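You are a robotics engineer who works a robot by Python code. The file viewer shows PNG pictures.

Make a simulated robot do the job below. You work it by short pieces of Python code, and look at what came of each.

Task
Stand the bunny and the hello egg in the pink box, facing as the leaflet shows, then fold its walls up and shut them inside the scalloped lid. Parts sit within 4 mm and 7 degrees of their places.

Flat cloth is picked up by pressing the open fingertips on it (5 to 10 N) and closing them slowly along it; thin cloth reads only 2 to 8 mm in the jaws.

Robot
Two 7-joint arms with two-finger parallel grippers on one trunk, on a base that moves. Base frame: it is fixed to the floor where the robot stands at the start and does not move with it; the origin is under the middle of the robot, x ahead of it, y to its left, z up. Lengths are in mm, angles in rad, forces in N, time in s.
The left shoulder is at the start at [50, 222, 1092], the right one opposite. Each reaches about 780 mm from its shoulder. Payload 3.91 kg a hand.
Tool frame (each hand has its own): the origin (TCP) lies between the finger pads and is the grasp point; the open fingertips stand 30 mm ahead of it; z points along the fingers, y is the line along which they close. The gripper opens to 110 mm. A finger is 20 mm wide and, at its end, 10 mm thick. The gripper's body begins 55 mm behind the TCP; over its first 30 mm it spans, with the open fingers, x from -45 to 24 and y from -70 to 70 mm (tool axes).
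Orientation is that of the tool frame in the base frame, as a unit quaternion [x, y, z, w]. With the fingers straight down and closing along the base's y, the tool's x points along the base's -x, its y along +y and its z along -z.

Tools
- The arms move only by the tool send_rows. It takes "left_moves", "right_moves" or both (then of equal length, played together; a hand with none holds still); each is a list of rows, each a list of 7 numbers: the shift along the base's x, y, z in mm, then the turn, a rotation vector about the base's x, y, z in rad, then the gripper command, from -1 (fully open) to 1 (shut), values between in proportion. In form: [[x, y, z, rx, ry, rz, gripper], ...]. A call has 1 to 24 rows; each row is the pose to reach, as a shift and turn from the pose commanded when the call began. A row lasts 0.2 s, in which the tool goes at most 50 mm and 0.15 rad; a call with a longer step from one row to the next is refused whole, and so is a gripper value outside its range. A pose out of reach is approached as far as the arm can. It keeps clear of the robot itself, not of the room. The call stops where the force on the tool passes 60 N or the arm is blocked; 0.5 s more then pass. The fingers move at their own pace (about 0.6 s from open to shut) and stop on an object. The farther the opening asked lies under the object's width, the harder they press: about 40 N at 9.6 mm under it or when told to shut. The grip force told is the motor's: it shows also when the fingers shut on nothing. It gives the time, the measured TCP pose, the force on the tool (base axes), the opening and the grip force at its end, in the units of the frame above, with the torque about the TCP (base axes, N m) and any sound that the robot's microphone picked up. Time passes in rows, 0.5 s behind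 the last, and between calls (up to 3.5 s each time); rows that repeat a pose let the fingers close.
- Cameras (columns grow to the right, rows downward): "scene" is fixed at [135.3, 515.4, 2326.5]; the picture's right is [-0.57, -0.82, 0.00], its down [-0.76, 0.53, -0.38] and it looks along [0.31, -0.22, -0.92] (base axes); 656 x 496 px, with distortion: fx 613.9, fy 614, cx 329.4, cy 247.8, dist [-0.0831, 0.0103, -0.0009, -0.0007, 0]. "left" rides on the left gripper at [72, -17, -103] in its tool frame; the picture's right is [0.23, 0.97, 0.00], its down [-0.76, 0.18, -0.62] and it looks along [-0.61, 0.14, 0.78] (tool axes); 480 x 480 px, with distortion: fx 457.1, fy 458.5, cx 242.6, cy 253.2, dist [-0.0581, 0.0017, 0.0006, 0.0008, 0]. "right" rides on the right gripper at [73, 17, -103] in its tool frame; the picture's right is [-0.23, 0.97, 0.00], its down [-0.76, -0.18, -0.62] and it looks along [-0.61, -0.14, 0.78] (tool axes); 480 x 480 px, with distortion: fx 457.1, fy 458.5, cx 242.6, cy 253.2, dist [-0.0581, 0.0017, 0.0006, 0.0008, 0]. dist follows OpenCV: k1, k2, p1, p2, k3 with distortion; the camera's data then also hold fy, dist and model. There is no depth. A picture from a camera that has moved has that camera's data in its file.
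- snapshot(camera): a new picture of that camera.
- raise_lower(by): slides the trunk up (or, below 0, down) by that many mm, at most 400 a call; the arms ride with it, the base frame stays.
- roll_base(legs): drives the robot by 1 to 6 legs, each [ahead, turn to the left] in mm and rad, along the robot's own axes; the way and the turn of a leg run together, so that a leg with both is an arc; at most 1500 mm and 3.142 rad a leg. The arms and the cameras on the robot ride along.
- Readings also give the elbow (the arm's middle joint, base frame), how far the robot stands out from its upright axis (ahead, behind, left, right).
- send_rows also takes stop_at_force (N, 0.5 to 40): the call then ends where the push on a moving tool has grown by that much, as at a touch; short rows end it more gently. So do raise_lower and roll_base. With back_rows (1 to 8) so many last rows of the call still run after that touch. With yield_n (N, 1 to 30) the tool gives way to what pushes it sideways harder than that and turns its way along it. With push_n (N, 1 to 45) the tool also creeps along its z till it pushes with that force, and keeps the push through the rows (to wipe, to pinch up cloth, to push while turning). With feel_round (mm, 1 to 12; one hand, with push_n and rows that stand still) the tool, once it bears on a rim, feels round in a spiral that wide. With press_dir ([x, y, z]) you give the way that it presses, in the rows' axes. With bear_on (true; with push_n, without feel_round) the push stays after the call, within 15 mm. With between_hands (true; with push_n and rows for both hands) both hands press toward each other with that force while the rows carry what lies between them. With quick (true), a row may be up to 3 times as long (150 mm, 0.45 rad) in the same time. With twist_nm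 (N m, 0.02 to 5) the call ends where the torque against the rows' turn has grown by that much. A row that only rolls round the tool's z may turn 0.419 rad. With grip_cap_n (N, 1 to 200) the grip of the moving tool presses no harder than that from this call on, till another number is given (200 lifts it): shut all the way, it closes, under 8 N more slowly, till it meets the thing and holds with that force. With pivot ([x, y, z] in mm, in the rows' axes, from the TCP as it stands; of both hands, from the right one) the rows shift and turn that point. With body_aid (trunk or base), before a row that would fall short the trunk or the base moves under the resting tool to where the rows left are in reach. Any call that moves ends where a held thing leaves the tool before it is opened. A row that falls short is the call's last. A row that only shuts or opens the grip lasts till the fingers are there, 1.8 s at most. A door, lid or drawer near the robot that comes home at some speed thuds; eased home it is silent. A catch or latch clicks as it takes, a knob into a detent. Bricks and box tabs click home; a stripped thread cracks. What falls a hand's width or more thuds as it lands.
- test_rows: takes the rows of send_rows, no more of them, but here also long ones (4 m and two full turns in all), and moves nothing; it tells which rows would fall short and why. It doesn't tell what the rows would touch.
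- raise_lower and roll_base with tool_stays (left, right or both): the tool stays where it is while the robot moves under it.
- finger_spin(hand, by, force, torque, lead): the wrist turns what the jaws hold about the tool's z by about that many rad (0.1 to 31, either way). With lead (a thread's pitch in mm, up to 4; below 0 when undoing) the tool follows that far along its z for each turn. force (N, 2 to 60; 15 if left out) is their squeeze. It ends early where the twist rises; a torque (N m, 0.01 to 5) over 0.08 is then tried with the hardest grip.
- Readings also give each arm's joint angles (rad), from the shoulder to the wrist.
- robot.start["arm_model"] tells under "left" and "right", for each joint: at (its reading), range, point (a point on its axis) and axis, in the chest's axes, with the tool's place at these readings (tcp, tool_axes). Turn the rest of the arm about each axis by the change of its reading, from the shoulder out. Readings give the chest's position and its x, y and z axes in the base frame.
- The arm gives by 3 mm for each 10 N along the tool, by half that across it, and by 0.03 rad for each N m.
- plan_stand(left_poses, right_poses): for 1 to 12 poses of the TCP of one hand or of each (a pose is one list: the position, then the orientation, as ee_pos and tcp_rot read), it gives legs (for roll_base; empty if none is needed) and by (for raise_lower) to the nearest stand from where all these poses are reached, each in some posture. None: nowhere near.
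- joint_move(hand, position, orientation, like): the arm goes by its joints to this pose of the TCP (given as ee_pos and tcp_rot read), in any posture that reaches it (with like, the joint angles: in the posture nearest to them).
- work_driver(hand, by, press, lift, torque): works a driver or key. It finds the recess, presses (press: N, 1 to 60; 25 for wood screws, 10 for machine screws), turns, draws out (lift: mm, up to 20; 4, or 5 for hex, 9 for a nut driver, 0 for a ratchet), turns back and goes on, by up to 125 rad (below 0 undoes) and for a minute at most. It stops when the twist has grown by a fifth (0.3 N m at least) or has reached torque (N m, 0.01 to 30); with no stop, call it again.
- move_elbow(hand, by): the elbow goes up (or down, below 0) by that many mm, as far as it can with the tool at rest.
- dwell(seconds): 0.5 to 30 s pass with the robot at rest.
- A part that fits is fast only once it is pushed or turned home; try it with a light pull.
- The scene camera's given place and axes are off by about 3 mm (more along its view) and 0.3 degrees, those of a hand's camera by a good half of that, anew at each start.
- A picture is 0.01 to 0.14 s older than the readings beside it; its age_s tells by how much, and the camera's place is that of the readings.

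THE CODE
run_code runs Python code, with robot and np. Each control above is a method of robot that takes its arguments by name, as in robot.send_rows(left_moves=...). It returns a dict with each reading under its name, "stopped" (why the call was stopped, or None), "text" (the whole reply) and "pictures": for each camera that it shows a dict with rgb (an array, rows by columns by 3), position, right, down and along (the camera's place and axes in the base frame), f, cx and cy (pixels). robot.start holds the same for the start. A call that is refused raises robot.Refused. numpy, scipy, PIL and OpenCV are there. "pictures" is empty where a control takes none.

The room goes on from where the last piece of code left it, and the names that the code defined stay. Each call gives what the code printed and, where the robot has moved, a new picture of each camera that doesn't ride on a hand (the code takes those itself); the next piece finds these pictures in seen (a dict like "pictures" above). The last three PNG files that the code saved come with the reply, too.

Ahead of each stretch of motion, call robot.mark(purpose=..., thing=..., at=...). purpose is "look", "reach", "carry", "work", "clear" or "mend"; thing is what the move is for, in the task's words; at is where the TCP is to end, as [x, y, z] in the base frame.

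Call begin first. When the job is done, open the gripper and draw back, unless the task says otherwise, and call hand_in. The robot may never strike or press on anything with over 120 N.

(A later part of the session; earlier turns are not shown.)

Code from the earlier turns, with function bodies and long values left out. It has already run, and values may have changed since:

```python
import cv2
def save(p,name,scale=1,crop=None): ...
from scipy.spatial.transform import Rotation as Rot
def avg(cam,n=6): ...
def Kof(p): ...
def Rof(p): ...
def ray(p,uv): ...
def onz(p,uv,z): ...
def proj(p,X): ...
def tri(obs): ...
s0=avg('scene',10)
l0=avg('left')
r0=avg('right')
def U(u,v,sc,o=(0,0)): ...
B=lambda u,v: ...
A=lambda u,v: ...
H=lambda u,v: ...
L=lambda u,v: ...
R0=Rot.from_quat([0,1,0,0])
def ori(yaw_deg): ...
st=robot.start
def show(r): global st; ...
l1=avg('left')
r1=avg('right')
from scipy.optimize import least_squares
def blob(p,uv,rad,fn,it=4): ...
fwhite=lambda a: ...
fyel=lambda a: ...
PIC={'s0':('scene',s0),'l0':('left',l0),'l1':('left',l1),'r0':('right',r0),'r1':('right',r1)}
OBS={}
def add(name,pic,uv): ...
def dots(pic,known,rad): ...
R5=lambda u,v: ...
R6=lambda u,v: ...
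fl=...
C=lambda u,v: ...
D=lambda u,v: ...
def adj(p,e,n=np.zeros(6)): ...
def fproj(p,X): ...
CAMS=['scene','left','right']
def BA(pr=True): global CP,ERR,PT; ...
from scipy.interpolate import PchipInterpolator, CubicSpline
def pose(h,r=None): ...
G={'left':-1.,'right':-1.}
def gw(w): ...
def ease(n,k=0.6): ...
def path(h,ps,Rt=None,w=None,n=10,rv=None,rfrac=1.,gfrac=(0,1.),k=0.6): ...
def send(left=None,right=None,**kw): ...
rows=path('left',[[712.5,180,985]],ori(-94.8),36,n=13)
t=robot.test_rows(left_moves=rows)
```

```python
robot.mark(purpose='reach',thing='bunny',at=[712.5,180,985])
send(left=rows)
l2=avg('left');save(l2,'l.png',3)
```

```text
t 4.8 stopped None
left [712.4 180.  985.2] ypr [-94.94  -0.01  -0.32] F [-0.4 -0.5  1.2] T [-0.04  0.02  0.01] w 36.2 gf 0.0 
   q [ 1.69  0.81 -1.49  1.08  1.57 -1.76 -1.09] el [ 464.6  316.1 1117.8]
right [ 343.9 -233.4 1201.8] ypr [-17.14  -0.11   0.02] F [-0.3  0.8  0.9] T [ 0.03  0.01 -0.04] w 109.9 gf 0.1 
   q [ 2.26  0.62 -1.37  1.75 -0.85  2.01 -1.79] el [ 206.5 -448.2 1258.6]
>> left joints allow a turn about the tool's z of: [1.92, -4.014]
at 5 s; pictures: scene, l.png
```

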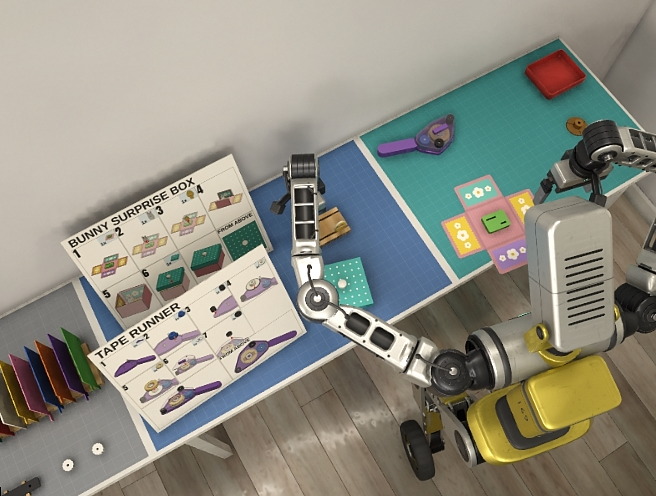

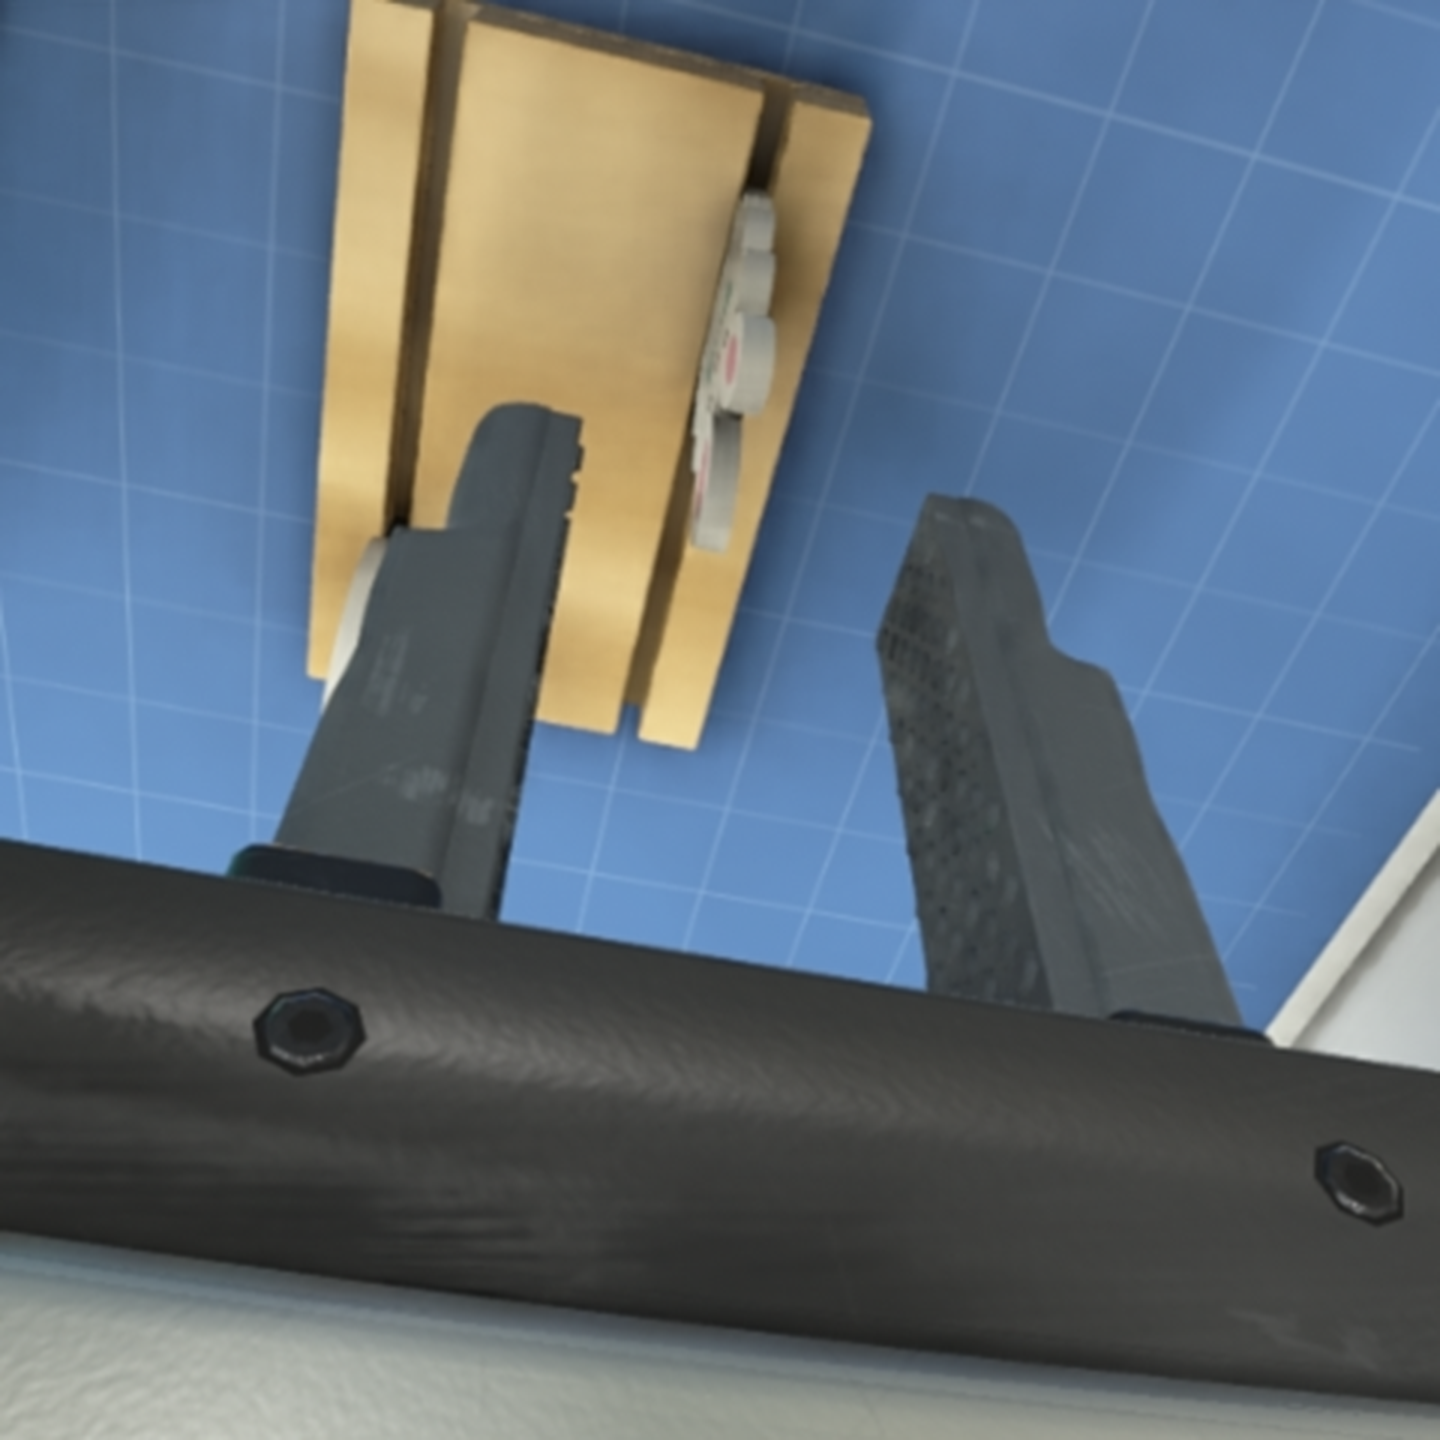

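```python
T3=lambda u,v:U(u,v,3)
PIC['l2']=('left',l2);st2=st
add('rackFR','l2',T3(696,750));add('rackFL','l2',T3(873,120));add('rackFL','s0',C(95,565));add('rackNR','l2',T3(307,676))
add('earL','l2',T3(731,360));add('earL','s0',C(305,408));add('earR','l2',T3(702,482))
add('sl1','l2',T3(615,735));add('sl1','l1',D(115,657));add('sl2','l2',T3(638,739));add('sl2','l1',D(110,688))
BA(False)
for k in['rackFR','rackFL','rackNR','earL','earR','eyeR','bow','eggtop','sl1','sl2','long','short']:print(k,PT[k])
print(onz(CP['l2'],T3(763,93),872.3),onz(CP['l2'],T3(793,100),872.3))
def intool(cp,uv,ps,ax,val):
    o,d=ray(cp,uv);o=ps[1].inv().apply(o-ps[0]);d=ps[1].inv().apply(d);return o+d*(val-o[ax])/d[ax]
for uv in[T3(583,417),T3(928,493),T3(876,640),H(147,228),H(148,335),H(829,377),H(782,466)]: print(intool(CP['l2'],uv,pose('left'),2,30),intool(l2,uv,pose('left'),2,30))
for uv in[H(833,231),H(833,340),H(150,379),H(197,468)]: print(intool(CP['r1'],uv,pose('right'),2,30))
save(l2,'a.png',8,(150,40,350,230))
```

```text
rms 0.21084767445771171 max 1.1797727668448599
scene [ 0.13 -0.7   4.01] [0.17 0.08 0.25]
left [-1.77 -0.12 -0.37] [-0.01  0.1  -0.05]
right [-0.04 -0.06 -0.49] [-0.02  0.01  0.  ]
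rackFR [717.94  87.13 874.03]
rackFL [728.42 206.79 872.75]
rackNR [641.99  93.83 874.06]
earL [710.27 187.21 923.02]
earR [708.94 169.6  922.15]
eyeR [710.38 173.76 904.54]
bow [709.88 178.37 891.44]
eggtop [657.02 117.5  918.45]
sl1 [701.69  88.53 874.1 ]
sl2 [706.25  88.12 873.93]
long [ 457.21 -225.89  873.84]
short [ 429.13 -245.21  873.84]
[711.78 207.99 872.3 ] [716.29 207.68 872.3 ]
[ 10.32 -19.02  30.  ] [ 10.39 -17.41  30.  ]
[10.19 18.49 30.  ] [10.2  20.05 30.  ]
[-9.14 18.58 30.  ] [-9.1 20.1 30. ]
[ 10.21 -56.02  30.  ] [ 10.33 -54.38  30.  ]
[ -8.18 -55.62  30.  ] [ -8.04 -54.01  30.  ]
[ 9.95 55.84 30.  ] [ 9.9  57.34 30.  ]
[-8.99 55.88 30.  ] [-9.   57.34 30.  ]
[ 8.89 55.89 30.  ]
[-10.11  55.81  30.  ]
[  8.55 -56.81  30.  ]
[-10.55 -56.66  30.  ]
at 5 s; pictures: a.png
```

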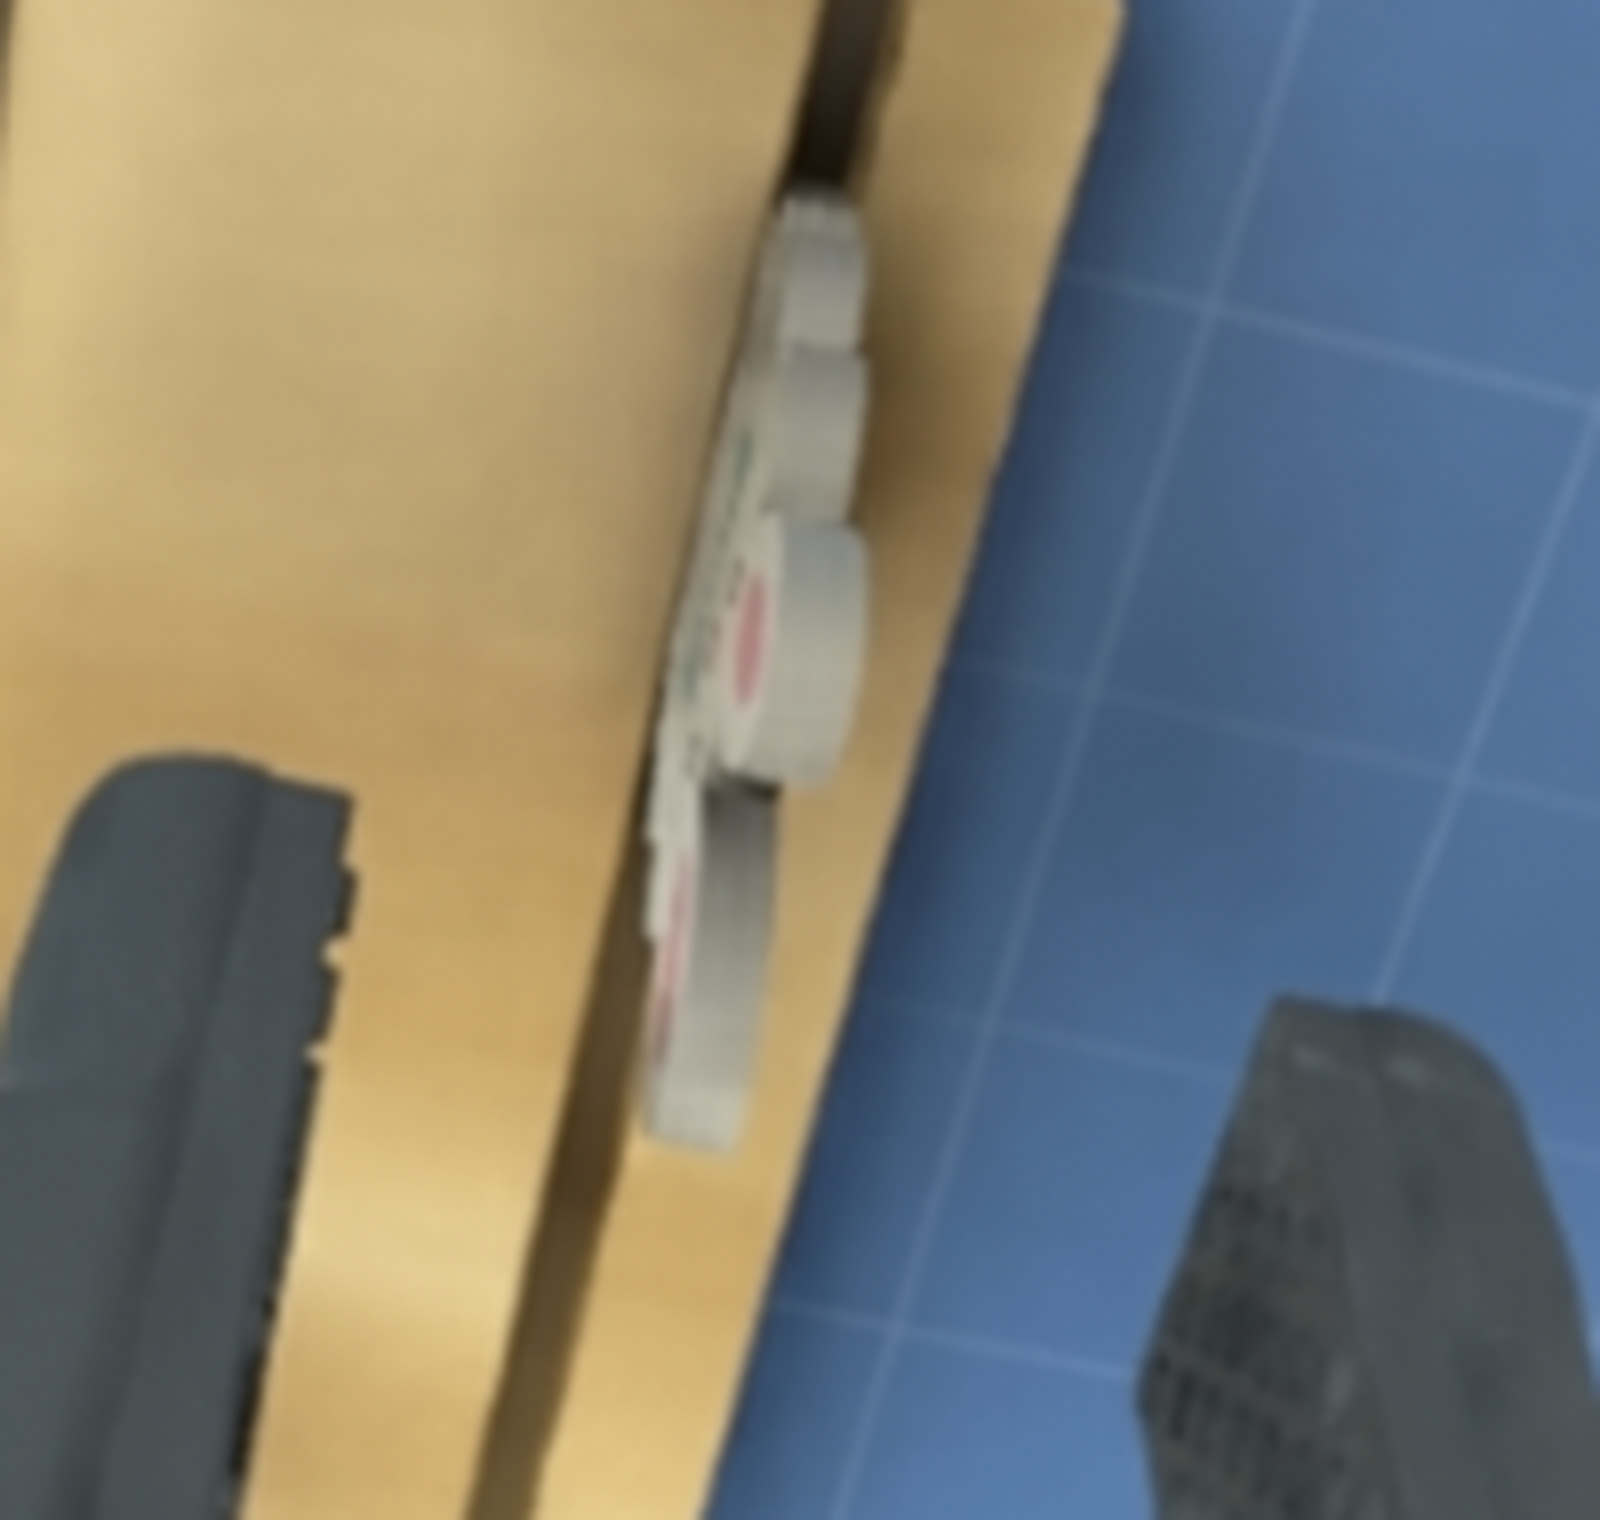

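```python
robot.mark(purpose='reach',thing='bunny',at=[711.5,178.3,924])
rows=path('left',[[711.5,178.3,924]],ori(-94.8),16,n=5)
rows+=[rows[-1][:6]+[1.]]
send(left=rows,grip_cap_n=20)
l3=avg('left');st3=st;save(l3,'l.png',3)
```

```text
t 7.0 stopped None
left [710.6 177.7 923. ] ypr [-94.62   0.01   0.32] F [ 1.9 -1.2  0.2] T [-0.02 -0.07 -0.03] w 3.7 gf 32.0 
   q [ 1.6   0.85 -1.55  1.15  1.57 -1.62 -1.05] el [ 461.8  321.4 1098. ]
right [ 344.  -233.5 1201.7] ypr [-17.25   0.02   0.11] F [-0.2 -0.1 -0.4] T [ 0.03  0.01 -0.02] w 109.9 gf 0.1 
   q [ 2.26  0.62 -1.36  1.74 -0.85  2.01 -1.79] el [ 204.7 -446.4 1257.3]
>> left joints allow a turn about the tool's z of: [1.92, -4.014]
at 7 s; pictures: scene, l.png
```

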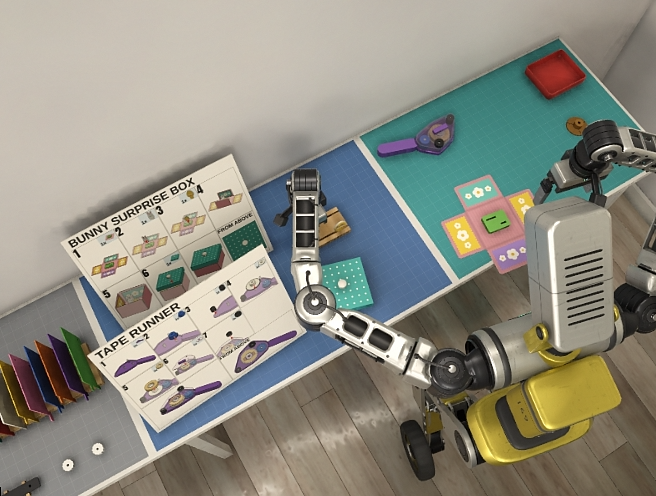

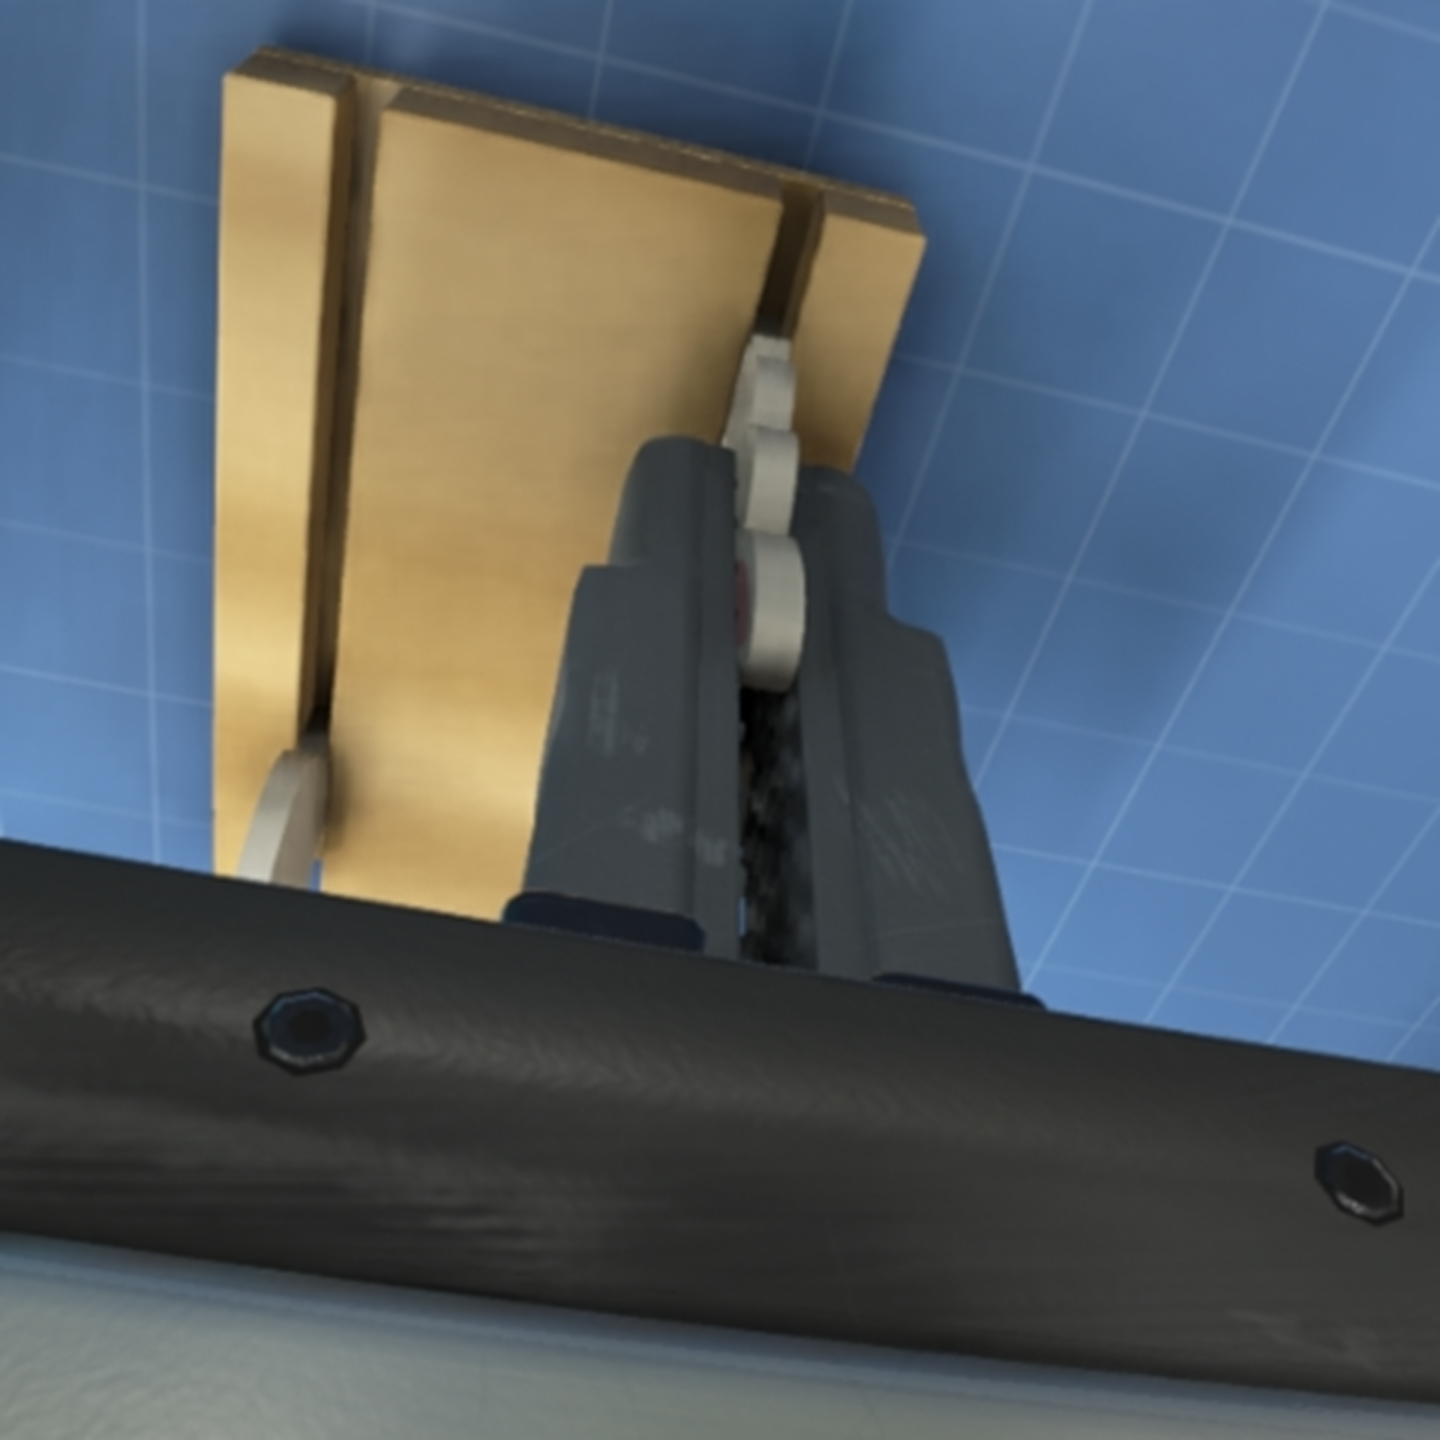

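```python
CMD={'left':[np.array([711.6,178.3,923.8]),Rot.from_euler('ZYX',[-94.66,0.01,0.32],degrees=True)*R0],'right':[np.array([343.8,-233.4,1201.8]),ori(-17.15)]}
def path(h,ps,Rt=None,w=None,n=10,rv=None,rfrac=1.,gfrac=(0,1.),k=0.6):
    p0,Rc=CMD[h];P=np.vstack([p0]+[np.array(p,float) for p in ps])-p0
    d=np.r_[0,np.cumsum(np.linalg.norm(np.diff(P,axis=0),axis=1)+1e-6)];d/=d[-1]
    f=PchipInterpolator(d,P,axis=0);s=ease(n,k)
    if rv is None: rv=np.zeros(3) if Rt is None else (Rt*Rc.inv()).as_rotvec()
    g1=G[h] if w is None else gw(w)
    a,b=(0,rfrac) if np.isscalar(rfrac) else rfrac
    return [[*map(float,f(x)),*map(float,np.array(rv)*np.clip((x-a)/(b-a),0,1)),float(G[h]+(g1-G[h])*np.clip((x-gfrac[0])/(gfrac[1]-gfrac[0]),0,1))] for x in s]
_send=send
def send(left=None,right=None,**kw):
    r=_send(left,right,**kw)
    for h,rw in(('left',left),('right',right)):
        if rw is None: continue
        if r['stopped']: CMD[h]=list(pose(h))
        else: CMD[h]=[CMD[h][0]+rw[-1][:3],Rot.from_rotvec(rw[-1][3:6])*CMD[h][1]]
        print('cmd',h,CMD[h][0])
    return r
rows=path('left',[[711.6,178.3,955],[706,169,997],[640,65,1005],[490,-175,985],[457.5,-225.8,948]],ori(-102.8),n=19,rfrac=(0.15,0.9),k=0.85)
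t=robot.test_rows(left_moves=rows);print(t['text'])
if 'every row' in t['text']:
    robot.mark(purpose='carry',thing='bunny',at=[457.5,-225.8,948])
    send(left=rows)
    l4=avg('left');r4=avg('right');st4=robot.snapshot(camera='left');save(l4,'l.png',3);save(r4,'r.png',5,(140,0,450,230))
```

```text
every row is in reach
t 11.3 stopped None
left [ 458.  -225.8  947.7] ypr [-102.66    0.32   -0.04] F [-0.8  0.2 -0.5] T [-0.02 -0.02  0.  ] w 3.7 gf 20.7 
   q [ 1.67 -0.06 -1.54  1.31  1.66 -1.62 -0.12] el [ 469.6   62.1 1121.3]
right [ 343.9 -233.4 1201.8] ypr [-17.14   0.     0.  ] F [0.8 0.2 0.7] T [-0.01  0.01  0.03] w 109.9 gf 0.0 
   q [ 2.26  0.62 -1.36  1.74 -0.85  2.01 -1.79] el [ 203.7 -450.  1257.1]
>> left joints allow a turn about the tool's z of: [2.793, -3.142]
cmd left [ 457.5 -225.8  948. ]
at 11 s; pictures: scene, l.png, r.png
```

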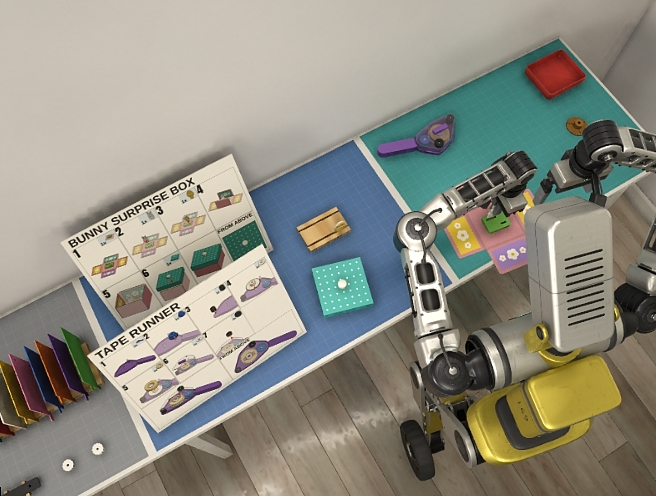

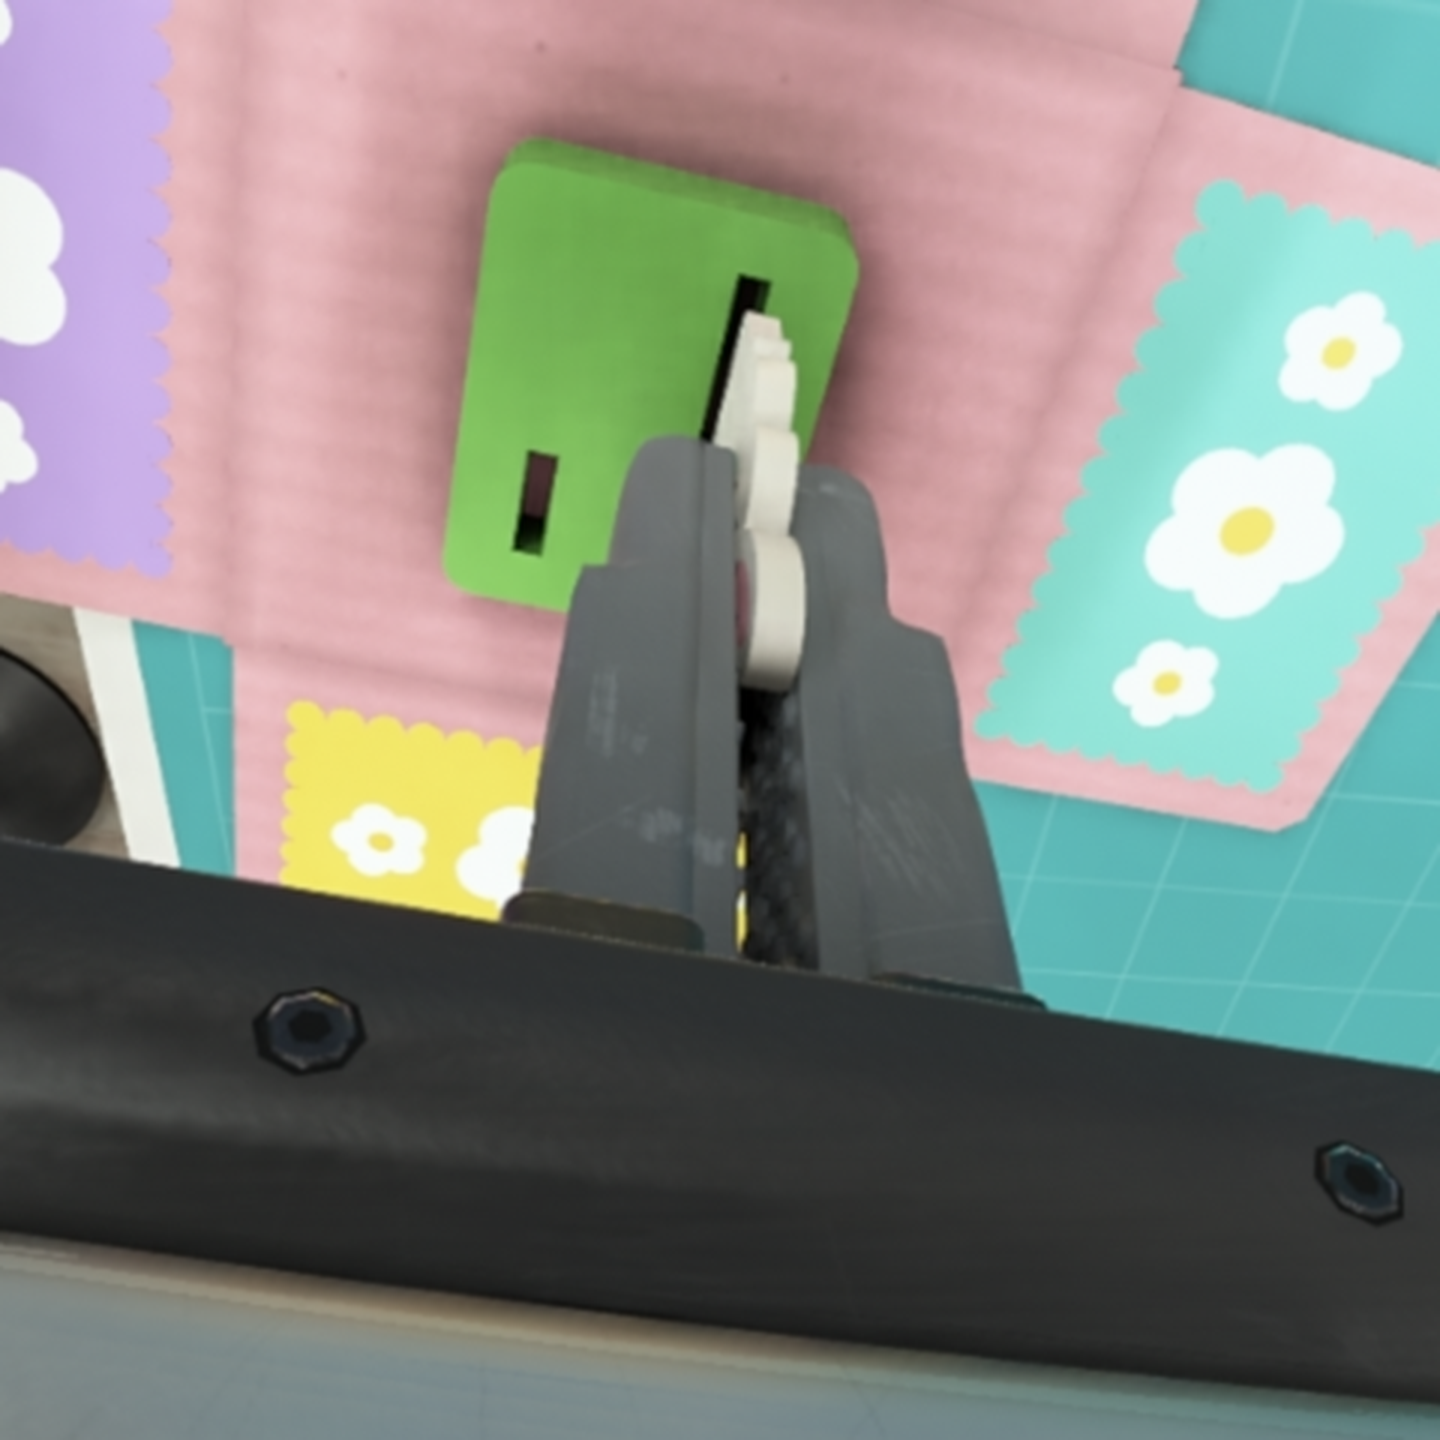

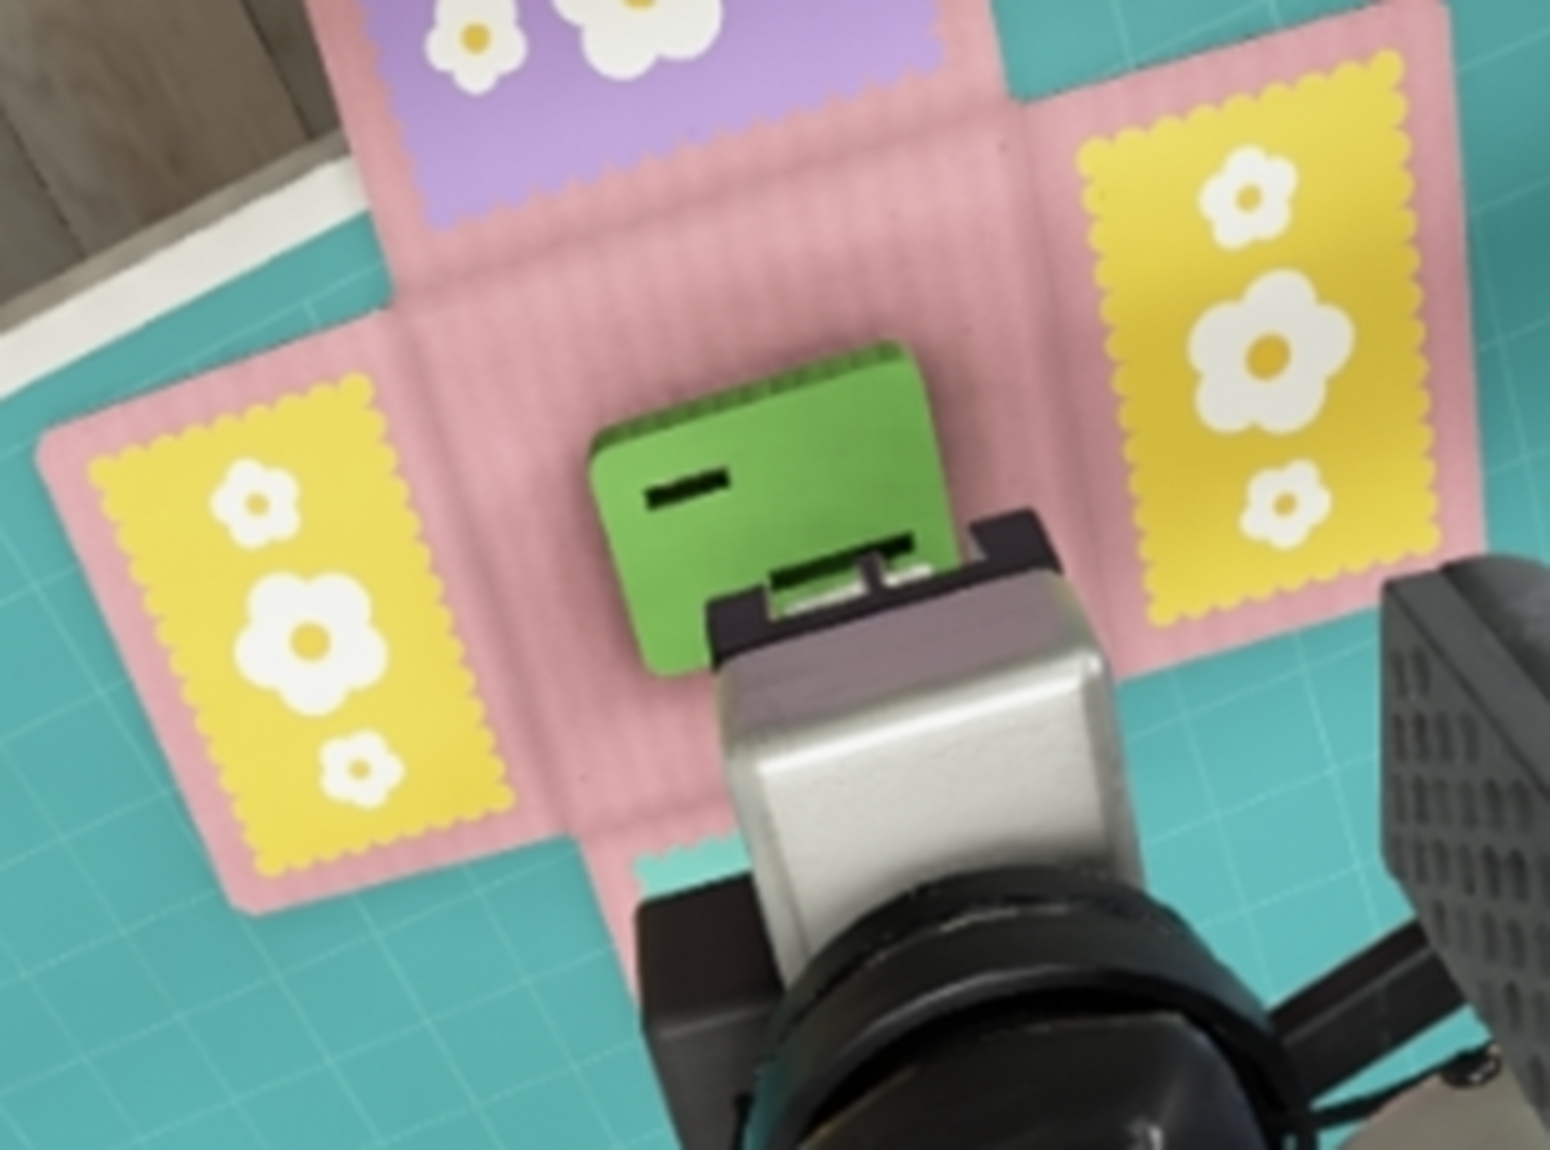

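```python
PIC['l3']=('left',l3);PIC['l4']=('left',l4)
add('rackFL','l3',T3(927,237));add('rackNL','l3',T3(222,75));add('rackNL','s0',C(420,1090));add('sl3','l2',T3(763,93));add('sl3','l3',T3(781,203));add('sl4','l2',T3(793,100));add('sl4','l3',T3(823,213))
for k,uv,rad in[('ftl',T3(1339,353),9),('ftc',T3(1247,531),14),('ftr',T3(1167,683),8),('frn',T3(380,842),7)]:
    c,a=blob(l4,uv,rad,fyel);print(np.array(c)-uv);add(k,'l4',c)
for k,uv in[('sNL',T3(528,450)),('sFL',T3(559,456)),('sNR',T3(512,550)),('sFR',T3(542,556)),('lNL',T3(738,273)),('lFL',T3(771,280))]: add(k,'l4',uv)
BA()
save(l4,'a.png',16,(225,80,285,160))
save(r4,'b.png',24,(285,100,335,130))
save(l4,'c.png',16,(365,0,435,60))
```

```text
[-0.23 -0.04]
[-0.2  -0.09]
[-0.06  0.04]
[ 0.22 -0.11]
rms 0.2345693355294025 max 1.0815785009920817
scene [-0.18 -0.95  3.38] [0.15 0.08 0.27]
left [-1.59 -0.24 -0.14] [ 0.02  0.11 -0.02]
right [ 0.23 -0.23 -1.04] [-0.01  0.03 -0.01]
d00 [461.66 174.61 883.79]
d06 [497.74 270.4  883.77]
d60 [557.26 138.47 883.79]
d66 [593.6  234.18 883.79]
fpc [ 349.18 -211.28  862.31]
fpl [ 355.84 -181.93  862.3 ]
fpr [ 342.44 -240.43  862.8 ]
flc [ 465.08 -138.01  862.81]
fln [ 435.88 -131.41  862.77]
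flf [ 494.49 -144.7   862.54]
ftc [ 537.96 -254.01  862.85]
ftl [ 544.47 -224.76  863.08]
ftr [ 531.35 -283.28  862.71]
frc [ 422.04 -327.05  862.92]
frf [ 451.56 -334.02  862.05]
frn [ 392.92 -320.51  862.53]
sNR [ 424.77 -252.05  874.67]
sNL [ 428.39 -236.11  874.67]
sFR [ 429.08 -253.03  874.66]
sFL [ 432.66 -237.    874.67]
lNR [ 451.42 -238.61  874.67]
lNL [ 457.54 -210.93  874.68]
lFR [ 455.71 -239.61  874.67]
lFL [ 461.83 -211.82  874.68]
long [ 456.68 -225.22  874.67]
short [ 428.64 -244.53  874.67]
rackNR [642.41  94.05 872.94]
rackFR [718.55  87.28 872.89]
earR [709.51 169.9  921.21]
eyeR [710.6  173.98 903.85]
bow [710.1  178.59 890.73]
eggtop [657.19 117.68 917.78]
rackFL [729.79 206.35 867.05]
earL [710.91 187.21 921.27]
sl1 [702.26  88.71 872.97]
sl2 [706.83  88.29 872.8 ]
rackNL [651.67 213.79 870.85]
sl3 [712.71 207.24 865.46]
sl4 [717.31 207.51 867.92]
at 11 s; pictures: a.png, b.png, c.png
```

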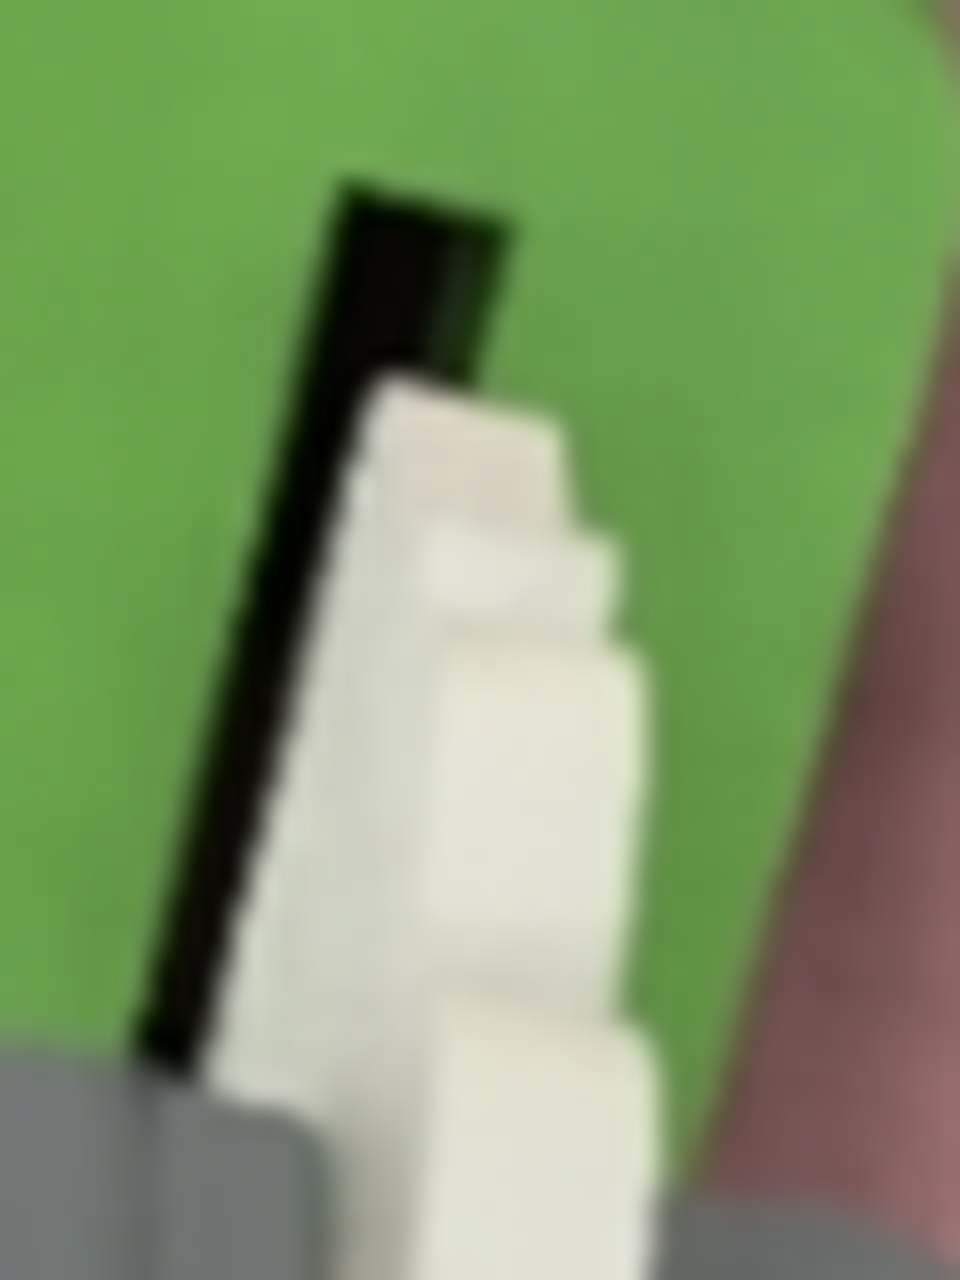

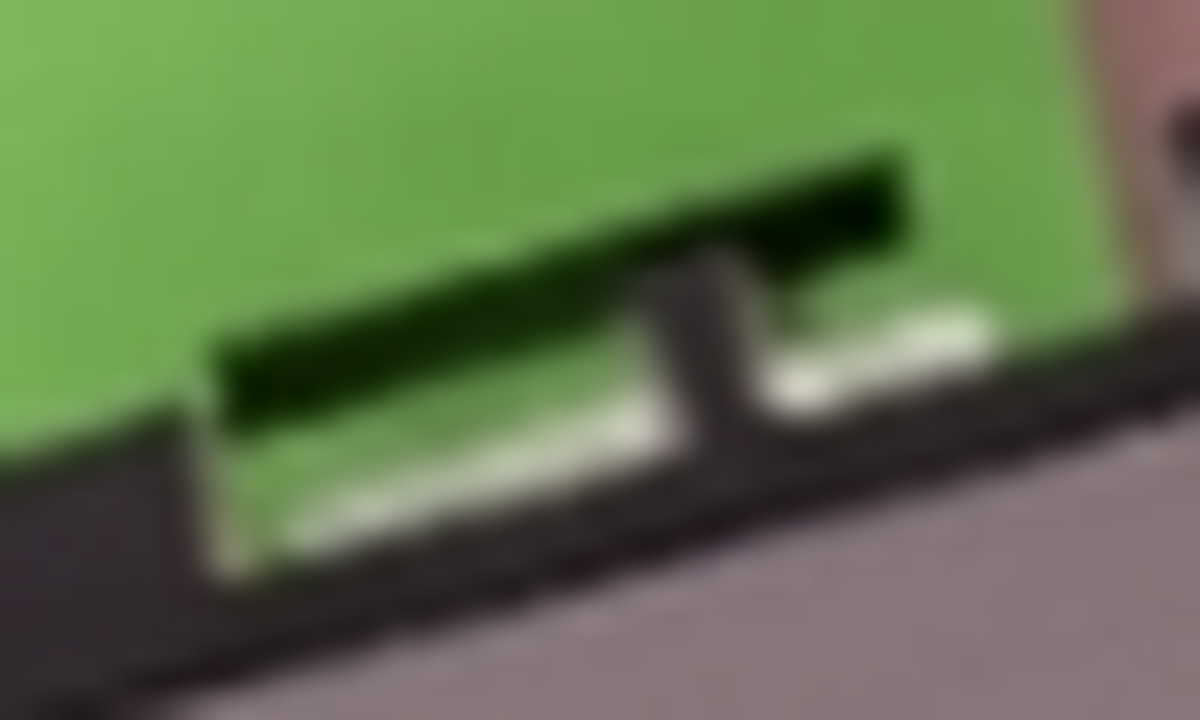

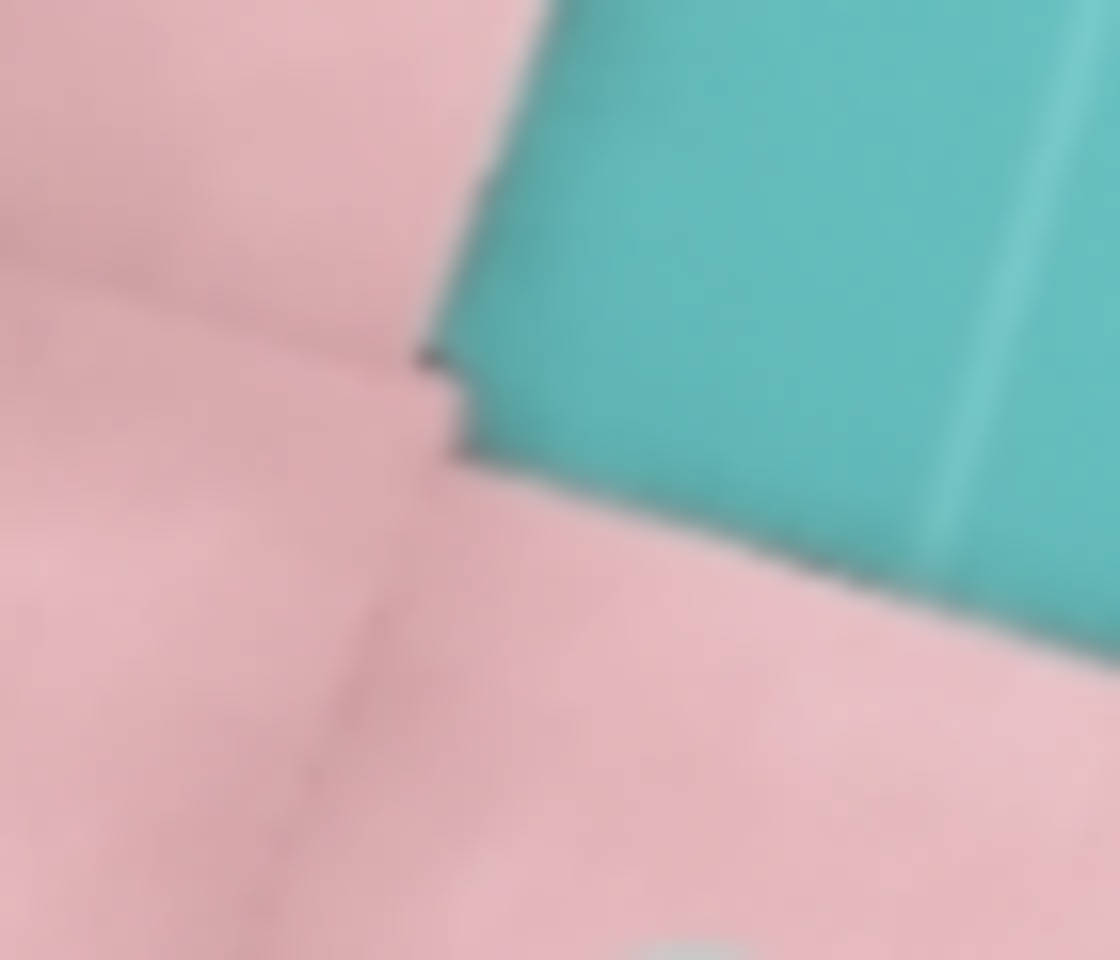

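```python
for k in list(OBS): OBS[k].pop('l3',None)
PIC.pop('l3');PIC['r4']=('right',r4)
for k in OBS:
    if k[0]=='f' and 'r1' in OBS[k] and k[1]!='t':
        c,a=blob(r4,OBS[k]['r1'],6.5 if k[2]=='c' else 4,fyel);add(k,'r4',c)
E=lambda u,v:U(u,v,16,(225,80));F=lambda u,v:U(u,v,24,(285,100))
add('tabL','l4',E(380,365));add('tabL','r4',F(985,303));add('lNL','l4',E(338,173));add('lFL','l4',E(518,218))
for k,uv in[('lNL',F(903,143)),('lFL',F(922,243)),('lNR',F(205,345)),('lFR',F(235,443))]:add(k,'r4',uv)
BA(False)
Rb=Rot.from_euler('z',-12.7,degrees=True)
bx=lambda X,o:Rb.inv().apply(np.array(X)-o)
lc=np.mean([PT['l'+k] for k in('NR','NL','FR','FL')],0);print(lc)
z=PT['tabL'][2]
for k,X in[('lNL',PT['lNL']),('lFL',PT['lFL']),('lNR',PT['lNR']),('lFR',PT['lFR']),('tabNL',PT['tabL']),('tabFL',onz(CP['l4'],E(562,417),z)),('tabNR',onz(CP['r4'],F(280,510),z)),('tab edge',onz(CP['l4'],E(200,1070),z)),('slot edge',onz(CP['l4'],E(130,1040),lc[2]))]: print(k,bx(X,lc))
ps=pose('left',st4);print(ps[0],ps[1].inv().apply(PT['tabL']-ps[0]))
print(np.degrees(np.arctan2(*(PT['ftc']-PT['fpc'])[1::-1])),np.degrees(np.arctan2(*(PT['flc']-PT['frc'])[1::-1]))-90)
```

```text
rms 0.21037595595561834 max 1.0509071389274625
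scene [ 0.08 -0.86  4.2 ] [0.16 0.08 0.28]
left [-1.58 -0.25 -0.23] [ 0.    0.08 -0.03]
right [ 0.18 -0.19 -0.99] [-0.01  0.02 -0.01]
[ 456.5  -225.21  874.86]
lNL [-2.24 14.26  0.01]
lFL [ 2.24 14.21  0.  ]
lNR [ -2.2  -14.26  -0.  ]
lFR [  2.2  -14.21  -0.  ]
tabNL [-1.67 15.41 15.89]
tabFL [ 2.58 15.21 15.89]
tabNR [ -1.45 -13.    15.89]
tab edge [-1.81 -2.19 15.89]
slot edge [-2.24 -9.08  0.  ]
Traceback (most recent call last):
  File "code14", line 16, in <module>
    ps=pose('left',st4);print(ps[0],ps[1].inv().apply(PT['tabL']-ps[0]))
  File "code8", line 4, in pose
    r=r or st; return np.array(r[h+'_ee_pos'],float),Rot.from_quat(r[h+'_tcp_rot'])
                               ~^^^^^^^^^^^^^
KeyError: 'left_ee_pos'
at 11 s; pictures: none, as the robot has not moved
```

```python
tgt=CMD['left'][0]+Rb.apply([-0.42,-1.1,-13])
robot.mark(purpose='carry',thing='bunny',at=list(tgt))
send(left=path('left',[tgt],n=3))
l5=avg('left');r5=avg('right');st5=st
save(l5,'a.png',16,(225,80,285,160));save(r5,'b.png',24,(285,100,335,130))
```

```text
t 12.4 stopped None
left [ 456.1 -226.2  934.9] ypr [-102.66    0.14   -0.18] F [ 0.2 -0.5 -0.3] T [ 0.   -0.07  0.  ] w 3.7 gf 20.4 
   q [ 1.65 -0.07 -1.56  1.31  1.64 -1.61 -0.11] el [ 467.6   61.4 1113.9]
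right [ 343.9 -233.4 1201.8] ypr [-17.14   0.02   0.11] F [ 0.6  0.3 -0.6] T [-0.05  0.01  0.01] w 109.9 gf 0.1 
   q [ 2.26  0.62 -1.36  1.74 -0.85  2.01 -1.79] el [ 203.7 -450.  1257.1]
>> left joints allow a turn about the tool's z of: [2.793, -3.142]
cmd left [ 456.85 -226.78  935.  ]
at 12 s; pictures: scene, a.png, b.png
```

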